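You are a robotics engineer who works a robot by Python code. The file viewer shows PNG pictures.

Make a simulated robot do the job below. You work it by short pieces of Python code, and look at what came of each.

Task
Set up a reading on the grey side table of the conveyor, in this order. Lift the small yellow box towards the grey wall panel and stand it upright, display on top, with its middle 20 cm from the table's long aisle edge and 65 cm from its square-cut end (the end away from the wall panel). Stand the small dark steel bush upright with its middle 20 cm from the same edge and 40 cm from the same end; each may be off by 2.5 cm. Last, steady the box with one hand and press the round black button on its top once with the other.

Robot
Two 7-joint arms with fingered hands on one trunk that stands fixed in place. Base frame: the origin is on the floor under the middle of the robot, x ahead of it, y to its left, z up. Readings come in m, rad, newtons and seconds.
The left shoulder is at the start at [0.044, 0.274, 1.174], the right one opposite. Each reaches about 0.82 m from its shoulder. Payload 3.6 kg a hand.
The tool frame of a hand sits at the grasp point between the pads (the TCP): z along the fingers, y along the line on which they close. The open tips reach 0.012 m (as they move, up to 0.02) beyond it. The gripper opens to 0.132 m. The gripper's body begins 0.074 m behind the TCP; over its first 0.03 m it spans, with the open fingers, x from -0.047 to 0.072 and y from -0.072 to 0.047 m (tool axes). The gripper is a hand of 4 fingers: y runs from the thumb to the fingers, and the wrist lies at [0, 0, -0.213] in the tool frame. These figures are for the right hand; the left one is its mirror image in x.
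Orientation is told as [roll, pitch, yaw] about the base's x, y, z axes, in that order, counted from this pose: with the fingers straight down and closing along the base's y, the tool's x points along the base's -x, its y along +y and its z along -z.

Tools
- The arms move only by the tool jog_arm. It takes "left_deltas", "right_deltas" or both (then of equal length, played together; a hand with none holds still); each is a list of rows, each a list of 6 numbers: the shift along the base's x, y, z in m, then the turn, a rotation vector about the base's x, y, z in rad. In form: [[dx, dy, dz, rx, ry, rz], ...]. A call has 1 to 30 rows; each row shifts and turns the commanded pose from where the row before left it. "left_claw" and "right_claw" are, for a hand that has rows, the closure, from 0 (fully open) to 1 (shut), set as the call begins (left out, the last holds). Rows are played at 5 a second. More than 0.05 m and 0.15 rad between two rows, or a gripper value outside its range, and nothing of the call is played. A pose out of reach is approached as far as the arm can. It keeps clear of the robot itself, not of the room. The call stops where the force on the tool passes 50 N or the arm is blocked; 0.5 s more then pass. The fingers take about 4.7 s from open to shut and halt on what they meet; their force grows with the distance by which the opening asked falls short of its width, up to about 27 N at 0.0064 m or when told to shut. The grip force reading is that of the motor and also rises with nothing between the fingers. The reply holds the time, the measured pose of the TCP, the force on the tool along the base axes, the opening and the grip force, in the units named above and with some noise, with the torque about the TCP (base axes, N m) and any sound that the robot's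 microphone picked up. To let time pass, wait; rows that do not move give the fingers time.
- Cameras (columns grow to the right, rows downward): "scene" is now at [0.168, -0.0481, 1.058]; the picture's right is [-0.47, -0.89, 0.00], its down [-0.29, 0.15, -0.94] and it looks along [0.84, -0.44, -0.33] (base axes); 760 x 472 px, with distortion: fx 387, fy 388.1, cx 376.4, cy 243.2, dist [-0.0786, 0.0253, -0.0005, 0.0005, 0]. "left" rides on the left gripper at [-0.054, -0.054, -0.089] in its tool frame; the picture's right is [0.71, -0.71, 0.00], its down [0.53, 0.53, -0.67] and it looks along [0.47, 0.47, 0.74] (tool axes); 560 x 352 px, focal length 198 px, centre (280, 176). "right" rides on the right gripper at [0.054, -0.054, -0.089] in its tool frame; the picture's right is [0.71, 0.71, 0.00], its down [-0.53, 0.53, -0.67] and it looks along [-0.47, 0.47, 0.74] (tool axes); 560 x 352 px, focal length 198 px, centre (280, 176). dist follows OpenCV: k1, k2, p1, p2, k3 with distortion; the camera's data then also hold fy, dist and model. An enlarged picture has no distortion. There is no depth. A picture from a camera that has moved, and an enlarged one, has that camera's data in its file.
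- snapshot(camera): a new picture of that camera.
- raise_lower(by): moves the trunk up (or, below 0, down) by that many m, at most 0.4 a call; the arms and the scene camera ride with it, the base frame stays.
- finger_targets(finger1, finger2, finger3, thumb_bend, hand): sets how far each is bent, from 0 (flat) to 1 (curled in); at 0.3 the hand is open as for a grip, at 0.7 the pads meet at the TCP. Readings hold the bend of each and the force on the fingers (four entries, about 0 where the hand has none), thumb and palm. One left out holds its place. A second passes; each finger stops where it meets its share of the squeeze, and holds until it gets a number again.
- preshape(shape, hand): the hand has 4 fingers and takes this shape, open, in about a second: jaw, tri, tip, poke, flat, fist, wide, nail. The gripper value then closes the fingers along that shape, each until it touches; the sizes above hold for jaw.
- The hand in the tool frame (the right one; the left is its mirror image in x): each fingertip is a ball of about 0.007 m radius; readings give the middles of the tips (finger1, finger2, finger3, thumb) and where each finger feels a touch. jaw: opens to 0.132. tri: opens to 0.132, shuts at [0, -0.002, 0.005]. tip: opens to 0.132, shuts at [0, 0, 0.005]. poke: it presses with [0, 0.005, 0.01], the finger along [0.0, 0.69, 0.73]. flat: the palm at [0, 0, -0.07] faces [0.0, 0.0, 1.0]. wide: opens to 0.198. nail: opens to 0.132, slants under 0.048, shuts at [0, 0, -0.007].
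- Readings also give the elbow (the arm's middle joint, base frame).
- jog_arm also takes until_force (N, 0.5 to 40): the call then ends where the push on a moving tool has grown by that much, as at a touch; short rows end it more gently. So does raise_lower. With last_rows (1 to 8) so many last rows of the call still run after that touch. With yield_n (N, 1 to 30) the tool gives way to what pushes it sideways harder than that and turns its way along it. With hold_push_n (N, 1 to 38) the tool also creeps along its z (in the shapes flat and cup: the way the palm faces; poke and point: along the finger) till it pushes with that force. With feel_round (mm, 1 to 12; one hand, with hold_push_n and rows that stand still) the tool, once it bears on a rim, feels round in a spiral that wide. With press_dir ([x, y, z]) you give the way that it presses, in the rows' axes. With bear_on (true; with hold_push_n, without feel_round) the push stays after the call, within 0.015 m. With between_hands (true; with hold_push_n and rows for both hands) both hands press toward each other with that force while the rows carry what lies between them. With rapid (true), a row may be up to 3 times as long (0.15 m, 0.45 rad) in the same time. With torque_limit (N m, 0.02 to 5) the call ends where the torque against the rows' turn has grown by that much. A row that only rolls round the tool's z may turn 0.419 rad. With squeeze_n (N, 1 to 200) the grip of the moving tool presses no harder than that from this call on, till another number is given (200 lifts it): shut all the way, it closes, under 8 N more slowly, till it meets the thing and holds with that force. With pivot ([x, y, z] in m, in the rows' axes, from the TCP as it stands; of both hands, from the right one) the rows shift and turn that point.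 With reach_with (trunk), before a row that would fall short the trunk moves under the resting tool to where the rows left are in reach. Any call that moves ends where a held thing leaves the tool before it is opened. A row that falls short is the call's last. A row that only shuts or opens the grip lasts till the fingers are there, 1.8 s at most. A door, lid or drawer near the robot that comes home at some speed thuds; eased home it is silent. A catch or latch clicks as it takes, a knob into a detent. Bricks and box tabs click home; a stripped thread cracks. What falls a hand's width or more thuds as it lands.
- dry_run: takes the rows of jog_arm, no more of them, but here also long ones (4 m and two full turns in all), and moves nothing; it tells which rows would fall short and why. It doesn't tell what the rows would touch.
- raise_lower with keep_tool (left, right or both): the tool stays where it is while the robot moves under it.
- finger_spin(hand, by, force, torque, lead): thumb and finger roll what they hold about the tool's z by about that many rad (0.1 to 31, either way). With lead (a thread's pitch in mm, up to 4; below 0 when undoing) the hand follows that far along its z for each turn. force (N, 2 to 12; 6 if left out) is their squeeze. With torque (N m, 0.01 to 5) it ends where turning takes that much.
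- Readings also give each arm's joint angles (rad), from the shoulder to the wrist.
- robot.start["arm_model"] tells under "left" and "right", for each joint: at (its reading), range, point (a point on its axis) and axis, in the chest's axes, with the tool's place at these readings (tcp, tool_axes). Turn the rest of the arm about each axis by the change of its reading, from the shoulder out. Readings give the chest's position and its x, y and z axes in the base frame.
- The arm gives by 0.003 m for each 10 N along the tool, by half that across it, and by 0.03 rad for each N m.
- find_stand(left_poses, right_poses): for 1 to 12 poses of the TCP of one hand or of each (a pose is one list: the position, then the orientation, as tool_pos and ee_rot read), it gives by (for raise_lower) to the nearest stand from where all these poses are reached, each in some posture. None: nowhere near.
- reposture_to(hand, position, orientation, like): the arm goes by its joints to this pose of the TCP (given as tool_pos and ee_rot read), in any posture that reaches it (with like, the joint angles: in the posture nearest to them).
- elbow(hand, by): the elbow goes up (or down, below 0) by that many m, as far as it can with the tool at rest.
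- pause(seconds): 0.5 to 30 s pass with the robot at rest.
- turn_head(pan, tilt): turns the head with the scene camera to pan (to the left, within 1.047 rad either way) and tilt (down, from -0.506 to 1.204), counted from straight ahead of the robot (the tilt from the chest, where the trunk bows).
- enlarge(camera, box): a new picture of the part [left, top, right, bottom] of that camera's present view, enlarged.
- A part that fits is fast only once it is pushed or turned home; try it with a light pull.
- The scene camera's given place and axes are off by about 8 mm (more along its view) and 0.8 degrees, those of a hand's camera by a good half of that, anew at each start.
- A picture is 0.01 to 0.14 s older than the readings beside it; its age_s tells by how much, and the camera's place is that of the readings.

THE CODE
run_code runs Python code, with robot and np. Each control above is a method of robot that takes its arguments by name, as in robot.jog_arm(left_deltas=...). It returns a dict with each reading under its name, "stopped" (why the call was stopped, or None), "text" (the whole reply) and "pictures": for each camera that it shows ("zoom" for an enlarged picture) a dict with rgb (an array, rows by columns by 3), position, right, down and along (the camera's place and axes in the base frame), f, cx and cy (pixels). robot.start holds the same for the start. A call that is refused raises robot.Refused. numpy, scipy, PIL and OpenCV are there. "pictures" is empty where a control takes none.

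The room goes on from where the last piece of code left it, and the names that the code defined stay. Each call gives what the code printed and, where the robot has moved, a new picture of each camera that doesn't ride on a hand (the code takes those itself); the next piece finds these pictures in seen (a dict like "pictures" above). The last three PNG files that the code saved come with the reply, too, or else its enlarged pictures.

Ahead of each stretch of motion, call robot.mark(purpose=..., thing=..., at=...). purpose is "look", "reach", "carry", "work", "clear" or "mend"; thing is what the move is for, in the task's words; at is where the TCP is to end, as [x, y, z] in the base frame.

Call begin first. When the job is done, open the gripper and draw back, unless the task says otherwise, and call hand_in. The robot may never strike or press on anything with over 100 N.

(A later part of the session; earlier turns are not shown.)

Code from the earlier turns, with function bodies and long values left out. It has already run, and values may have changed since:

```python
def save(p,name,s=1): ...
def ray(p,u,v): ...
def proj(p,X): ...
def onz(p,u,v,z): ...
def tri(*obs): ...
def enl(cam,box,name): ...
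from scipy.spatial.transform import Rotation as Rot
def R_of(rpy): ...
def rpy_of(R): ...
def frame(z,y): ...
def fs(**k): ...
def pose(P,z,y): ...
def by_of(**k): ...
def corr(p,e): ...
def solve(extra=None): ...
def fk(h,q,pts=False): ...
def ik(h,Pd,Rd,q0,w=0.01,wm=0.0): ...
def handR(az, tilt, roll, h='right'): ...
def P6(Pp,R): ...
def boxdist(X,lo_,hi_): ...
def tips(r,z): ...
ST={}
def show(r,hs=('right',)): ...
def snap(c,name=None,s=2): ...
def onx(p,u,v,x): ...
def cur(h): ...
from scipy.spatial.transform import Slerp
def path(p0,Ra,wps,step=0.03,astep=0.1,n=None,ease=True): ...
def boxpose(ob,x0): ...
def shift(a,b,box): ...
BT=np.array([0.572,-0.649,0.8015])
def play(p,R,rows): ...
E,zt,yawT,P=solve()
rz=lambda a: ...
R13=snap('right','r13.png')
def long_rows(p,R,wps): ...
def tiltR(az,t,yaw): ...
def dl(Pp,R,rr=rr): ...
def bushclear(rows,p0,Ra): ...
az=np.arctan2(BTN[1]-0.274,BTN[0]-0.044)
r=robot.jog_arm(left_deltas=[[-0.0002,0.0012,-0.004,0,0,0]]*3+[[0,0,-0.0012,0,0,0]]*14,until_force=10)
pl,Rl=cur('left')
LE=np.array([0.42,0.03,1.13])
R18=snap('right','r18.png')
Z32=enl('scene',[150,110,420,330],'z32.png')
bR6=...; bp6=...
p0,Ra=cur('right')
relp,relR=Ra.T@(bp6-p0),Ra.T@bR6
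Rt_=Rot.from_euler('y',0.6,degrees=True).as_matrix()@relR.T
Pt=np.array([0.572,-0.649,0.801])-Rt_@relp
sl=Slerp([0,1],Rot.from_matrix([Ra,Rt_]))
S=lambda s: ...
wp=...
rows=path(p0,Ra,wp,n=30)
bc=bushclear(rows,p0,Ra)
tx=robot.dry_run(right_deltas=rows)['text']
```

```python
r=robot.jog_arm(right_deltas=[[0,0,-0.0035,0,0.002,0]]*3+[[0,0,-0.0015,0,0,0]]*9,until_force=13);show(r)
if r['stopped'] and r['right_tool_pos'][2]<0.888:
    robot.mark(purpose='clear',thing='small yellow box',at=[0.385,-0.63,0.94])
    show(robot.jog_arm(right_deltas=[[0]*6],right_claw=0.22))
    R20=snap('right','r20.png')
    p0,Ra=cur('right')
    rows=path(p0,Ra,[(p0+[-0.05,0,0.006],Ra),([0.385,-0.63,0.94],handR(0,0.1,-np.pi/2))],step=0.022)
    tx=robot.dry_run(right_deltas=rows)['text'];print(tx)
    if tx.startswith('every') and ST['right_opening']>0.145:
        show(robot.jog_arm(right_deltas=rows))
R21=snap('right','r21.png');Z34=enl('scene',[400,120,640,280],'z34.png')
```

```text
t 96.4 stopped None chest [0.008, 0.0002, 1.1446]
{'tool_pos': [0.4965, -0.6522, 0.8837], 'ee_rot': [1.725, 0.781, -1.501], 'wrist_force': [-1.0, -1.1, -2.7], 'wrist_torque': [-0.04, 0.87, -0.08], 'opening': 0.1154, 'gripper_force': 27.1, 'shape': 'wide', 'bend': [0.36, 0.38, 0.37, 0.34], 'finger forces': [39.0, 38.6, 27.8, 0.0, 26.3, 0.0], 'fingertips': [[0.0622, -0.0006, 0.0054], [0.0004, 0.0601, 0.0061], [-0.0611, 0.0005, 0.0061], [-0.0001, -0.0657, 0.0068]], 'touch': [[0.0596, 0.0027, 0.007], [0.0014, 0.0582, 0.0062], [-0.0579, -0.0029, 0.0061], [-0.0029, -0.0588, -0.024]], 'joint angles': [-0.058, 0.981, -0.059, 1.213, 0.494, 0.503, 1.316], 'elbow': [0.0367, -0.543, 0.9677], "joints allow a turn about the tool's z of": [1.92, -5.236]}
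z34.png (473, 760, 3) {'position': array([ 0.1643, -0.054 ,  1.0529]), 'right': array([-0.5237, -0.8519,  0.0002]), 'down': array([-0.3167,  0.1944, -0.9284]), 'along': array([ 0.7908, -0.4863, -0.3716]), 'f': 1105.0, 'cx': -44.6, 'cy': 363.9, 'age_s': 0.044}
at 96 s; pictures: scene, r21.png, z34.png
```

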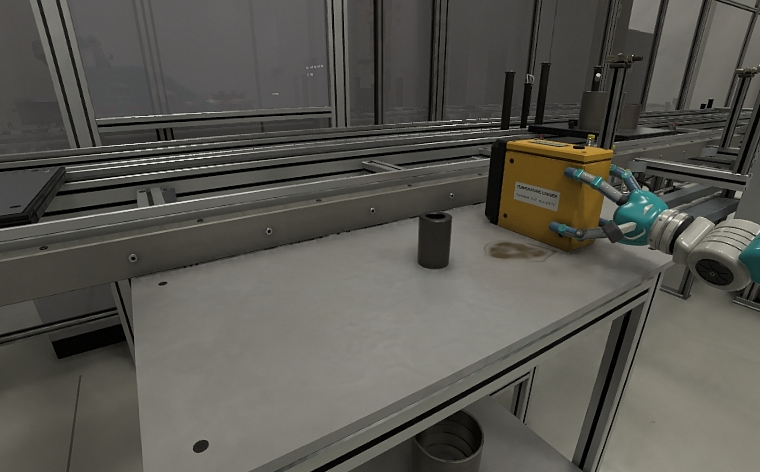

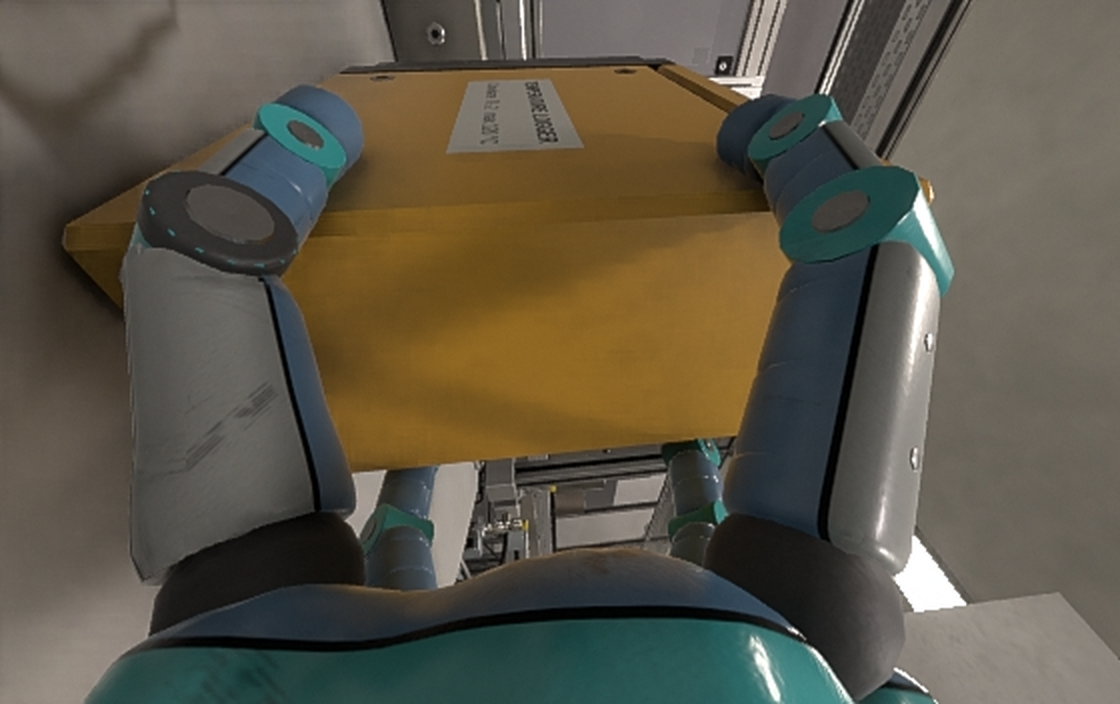

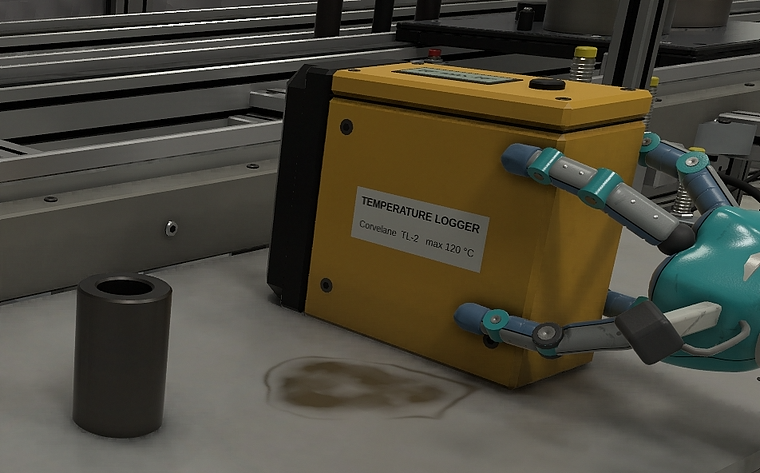

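```python
robot.mark(purpose='clear',thing='small yellow box',at=[0.385,-0.63,0.94])
show(robot.jog_arm(right_deltas=[[0]*6],right_claw=0.22))
R20=snap('right','r20.png')
p0,Ra=cur('right')
rows=path(p0,Ra,[(p0+[-0.05,0,0.008],Ra),([0.385,-0.63,0.94],handR(0,0.1,-np.pi/2))],step=0.022)
tx=robot.dry_run(right_deltas=rows)['text'];print(tx)
if tx.startswith('every') and ST['right_opening']>0.145:
    show(robot.jog_arm(right_deltas=rows))
    show(robot.preshape(shape='jaw',hand='left'),('left',))
R21=snap('right','r21.png');Z34=enl('scene',[400,120,640,280],'z34.png')
```

```text
t 99.2 stopped None chest [0.0078, 0.0005, 1.1446]
{'tool_pos': [0.4958, -0.6521, 0.8799], 'ee_rot': [1.701, 0.783, -1.508], 'wrist_force': [0.3, -0.2, 0.7], 'mean force': [-0.34, 0.05, -1.22], 'wrist_torque': [0.04, 0.05, 0.04], 'opening': 0.1568, 'gripper_force': 0.0, 'shape': 'wide', 'bend': [0.19, 0.2, 0.19, 0.13], 'finger forces': [0.0, 0.0, 0.0, 0.0, 0.0, 0.0], 'fingertips': [[0.0842, 0.0001, -0.0014], [-0.0002, 0.0837, -0.0026], [-0.0834, 0.0, -0.0016], [0.0001, -0.0841, -0.0017]], 'joint angles': [-0.051, 0.995, -0.08, 1.197, 0.49, 0.506, 1.335], 'elbow': [0.0373, -0.5415, 0.9736], "joints allow a turn about the tool's z of": [1.92, -5.236]}
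every row is in reach
right fingertips at the last pose, as now bent (base frame): [[0.39, -0.571, 0.997], [0.389, -0.69, 0.997], [0.378, -0.689, 0.879], [0.378, -0.571, 0.879]]
t 101.3 stopped None chest [0.0077, 0.0004, 1.1446]
{'tool_pos': [0.3858, -0.6299, 0.9395], 'ee_rot': [1.435, 0.779, -1.666], 'wrist_force': [-0.7, -0.4, -0.1], 'wrist_torque': [0.03, 0.01, 0.03], 'opening': 0.1569, 'gripper_force': 0.1, 'shape': 'wide', 'bend': [0.19, 0.2, 0.19, 0.13], 'finger forces': [0.0, 0.1, 0.0, 0.0, 0.0, 0.1], 'fingertips': [[0.0842, 0.0001, -0.0014], [-0.0002, 0.0837, -0.0026], [-0.0834, 0.0, -0.0016], [0.0001, -0.0841, -0.0017]], 'joint angles': [-0.672, 1.154, 0.307, 1.763, 0.627, 0.262, 1.354], 'elbow': [-0.0911, -0.5616, 1.0576], "joints allow a turn about the tool's z of": [2.094, -5.934]}
t 102.2 stopped None chest [0.0076, 0.0005, 1.1446]
{'tool_pos': [0.4191, 0.0281, 1.1266], 'ee_rot': [-0.168, -0.172, 0.017], 'wrist_force': [0.2, 0.7, -0.4], 'wrist_torque': [-0.01, -0.01, 0.01], 'opening': 0.1287, 'gripper_force': 0.1, 'shape': 'jaw', 'bend': [0.31, 0.31, 0.31, 0.32], 'finger forces': [0.0, 0.0, 0.0, 0.1, 0.1, 0.0], 'fingertips': [[-0.0714, -0.0003, 0.006], [0.0003, 0.0708, 0.0057], [0.0716, -0.0001, 0.0068], [0.0002, -0.0703, 0.0054]], 'joint angles': [1.937, 0.744, -1.264, 1.747, -1.278, 1.457, -0.119], 'elbow': [0.3237, 0.3446, 1.3006]}
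z34.png (473, 760, 3) {'position': array([ 0.164 , -0.0538,  1.0529]), 'right': array([-0.5237, -0.8519,  0.0002]), 'down': array([-0.3163,  0.1942, -0.9285]), 'along': array([ 0.791 , -0.4864, -0.3712]), 'f': 1105.0, 'cx': -44.6, 'cy': 363.9, 'age_s': 0.018}
at 102 s; pictures: scene, r20.png, r21.png, z34.png
```

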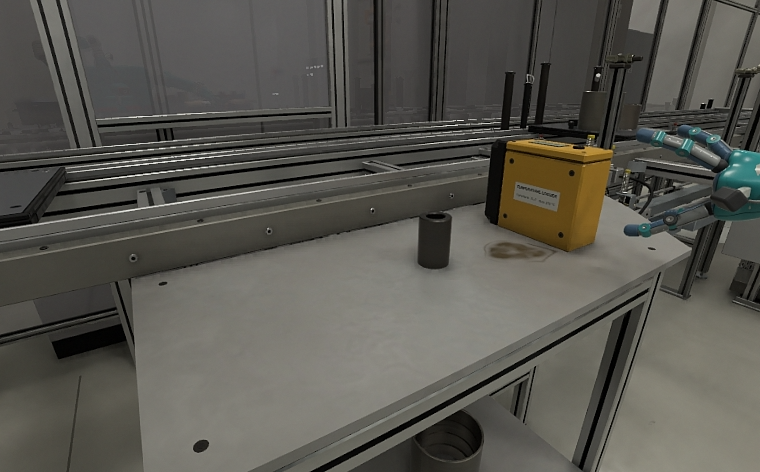

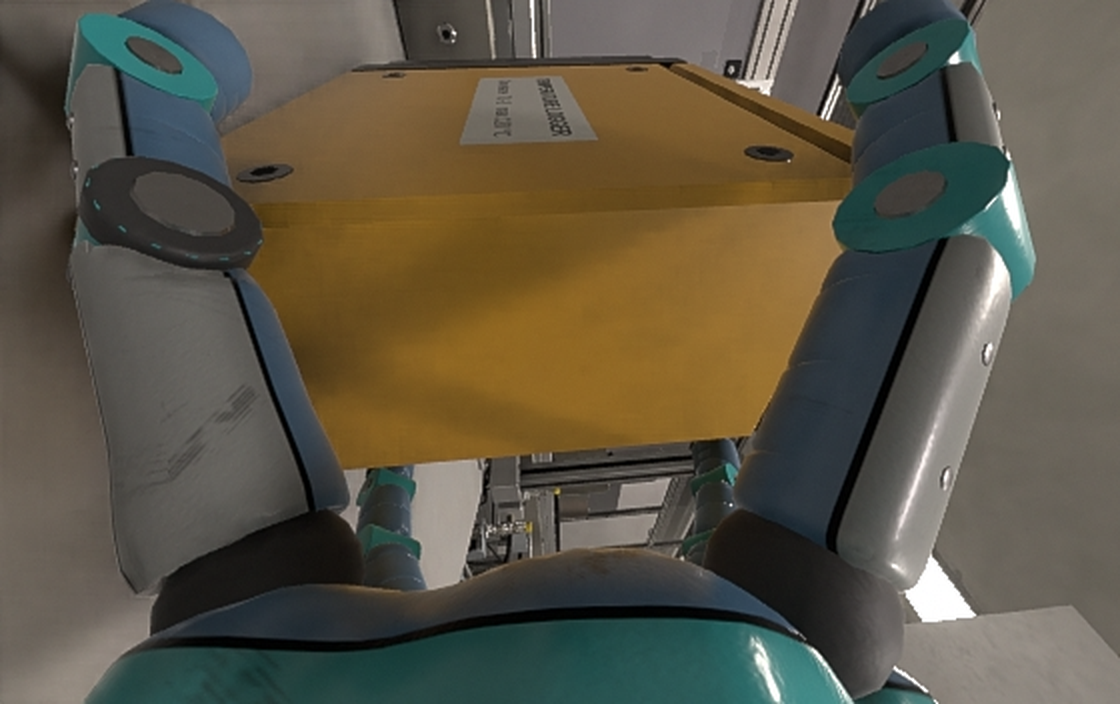

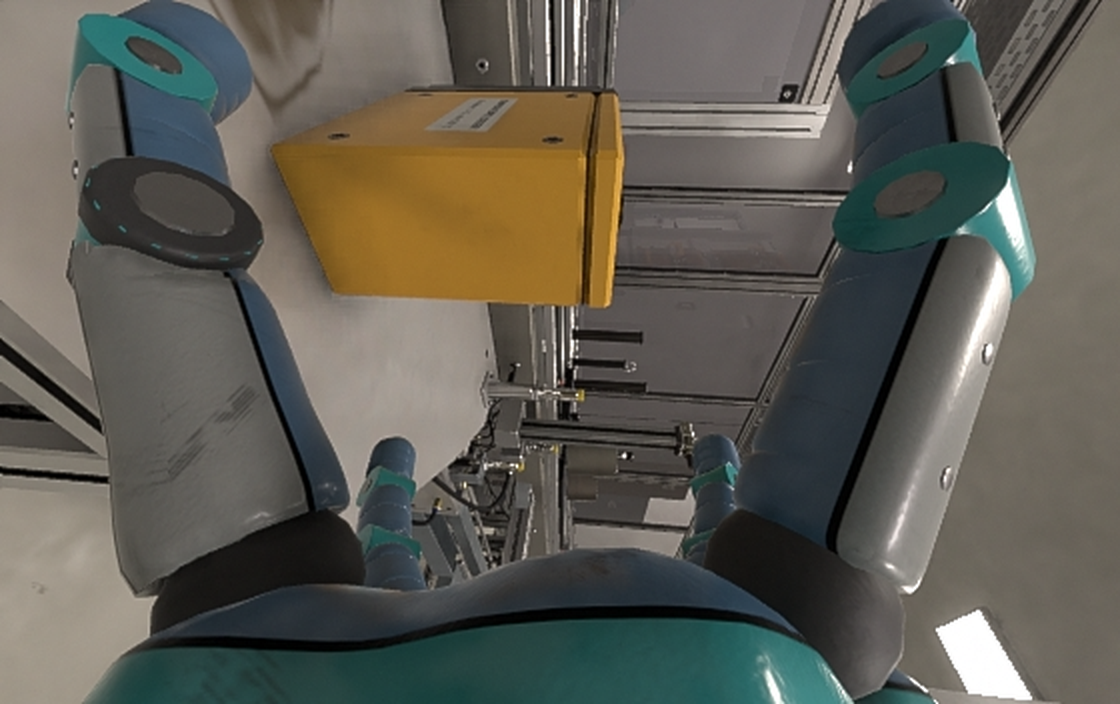

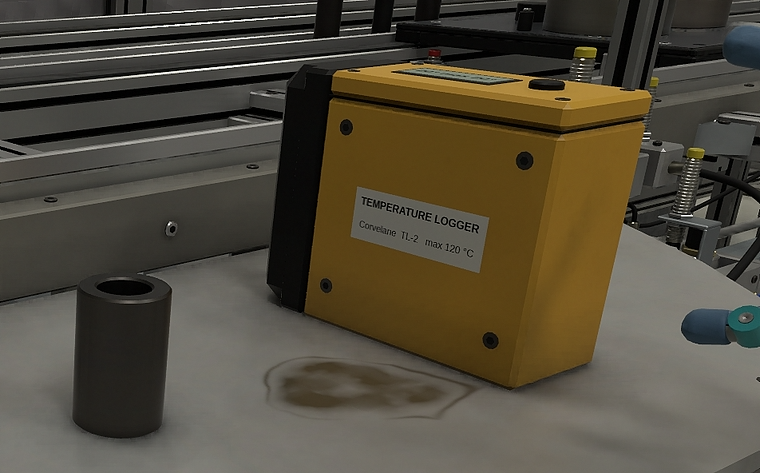

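```python
bf,bRf=boxpose([(Z34,'s','s3',346.3,127.3),(Z34,'s','s4',326,285.5),(Z34,'s','s1',524.7,160.5),(Z34,'s','s2',490.5,340),(R21,'r','s1',276.3,70),(R21,'r','s2',169.5,68),(R20,'r','s1',384.3,76.7),(R20,'r','s2',132,86.5)],BT)
uf=tri((corr(R13,E['r']),293.8,188.5),(corr(Z34,E['s']),125,286.5))[0]
for n,X in (('box',bf),('bush',uf)):
    d=rz(-yawT)@(X-P['corner']);print(n,'from aisle edge',round(d[0],4),'from square end',round(-d[1],4))
```

```text
box [ 0.5751 -0.6505  0.8003] rot deg [-0.1623 -0.2519 -0.4678] res 1.7 bottom near/far z [np.float64(0.7999), np.float64(0.8006)]
box from aisle edge 0.2046 from square end 0.6512
bush from aisle edge 0.1992 from square end 0.398
at 102 s; pictures: none, as the robot has not moved
```

Request:
hand_in()

```text
Handed in.
```

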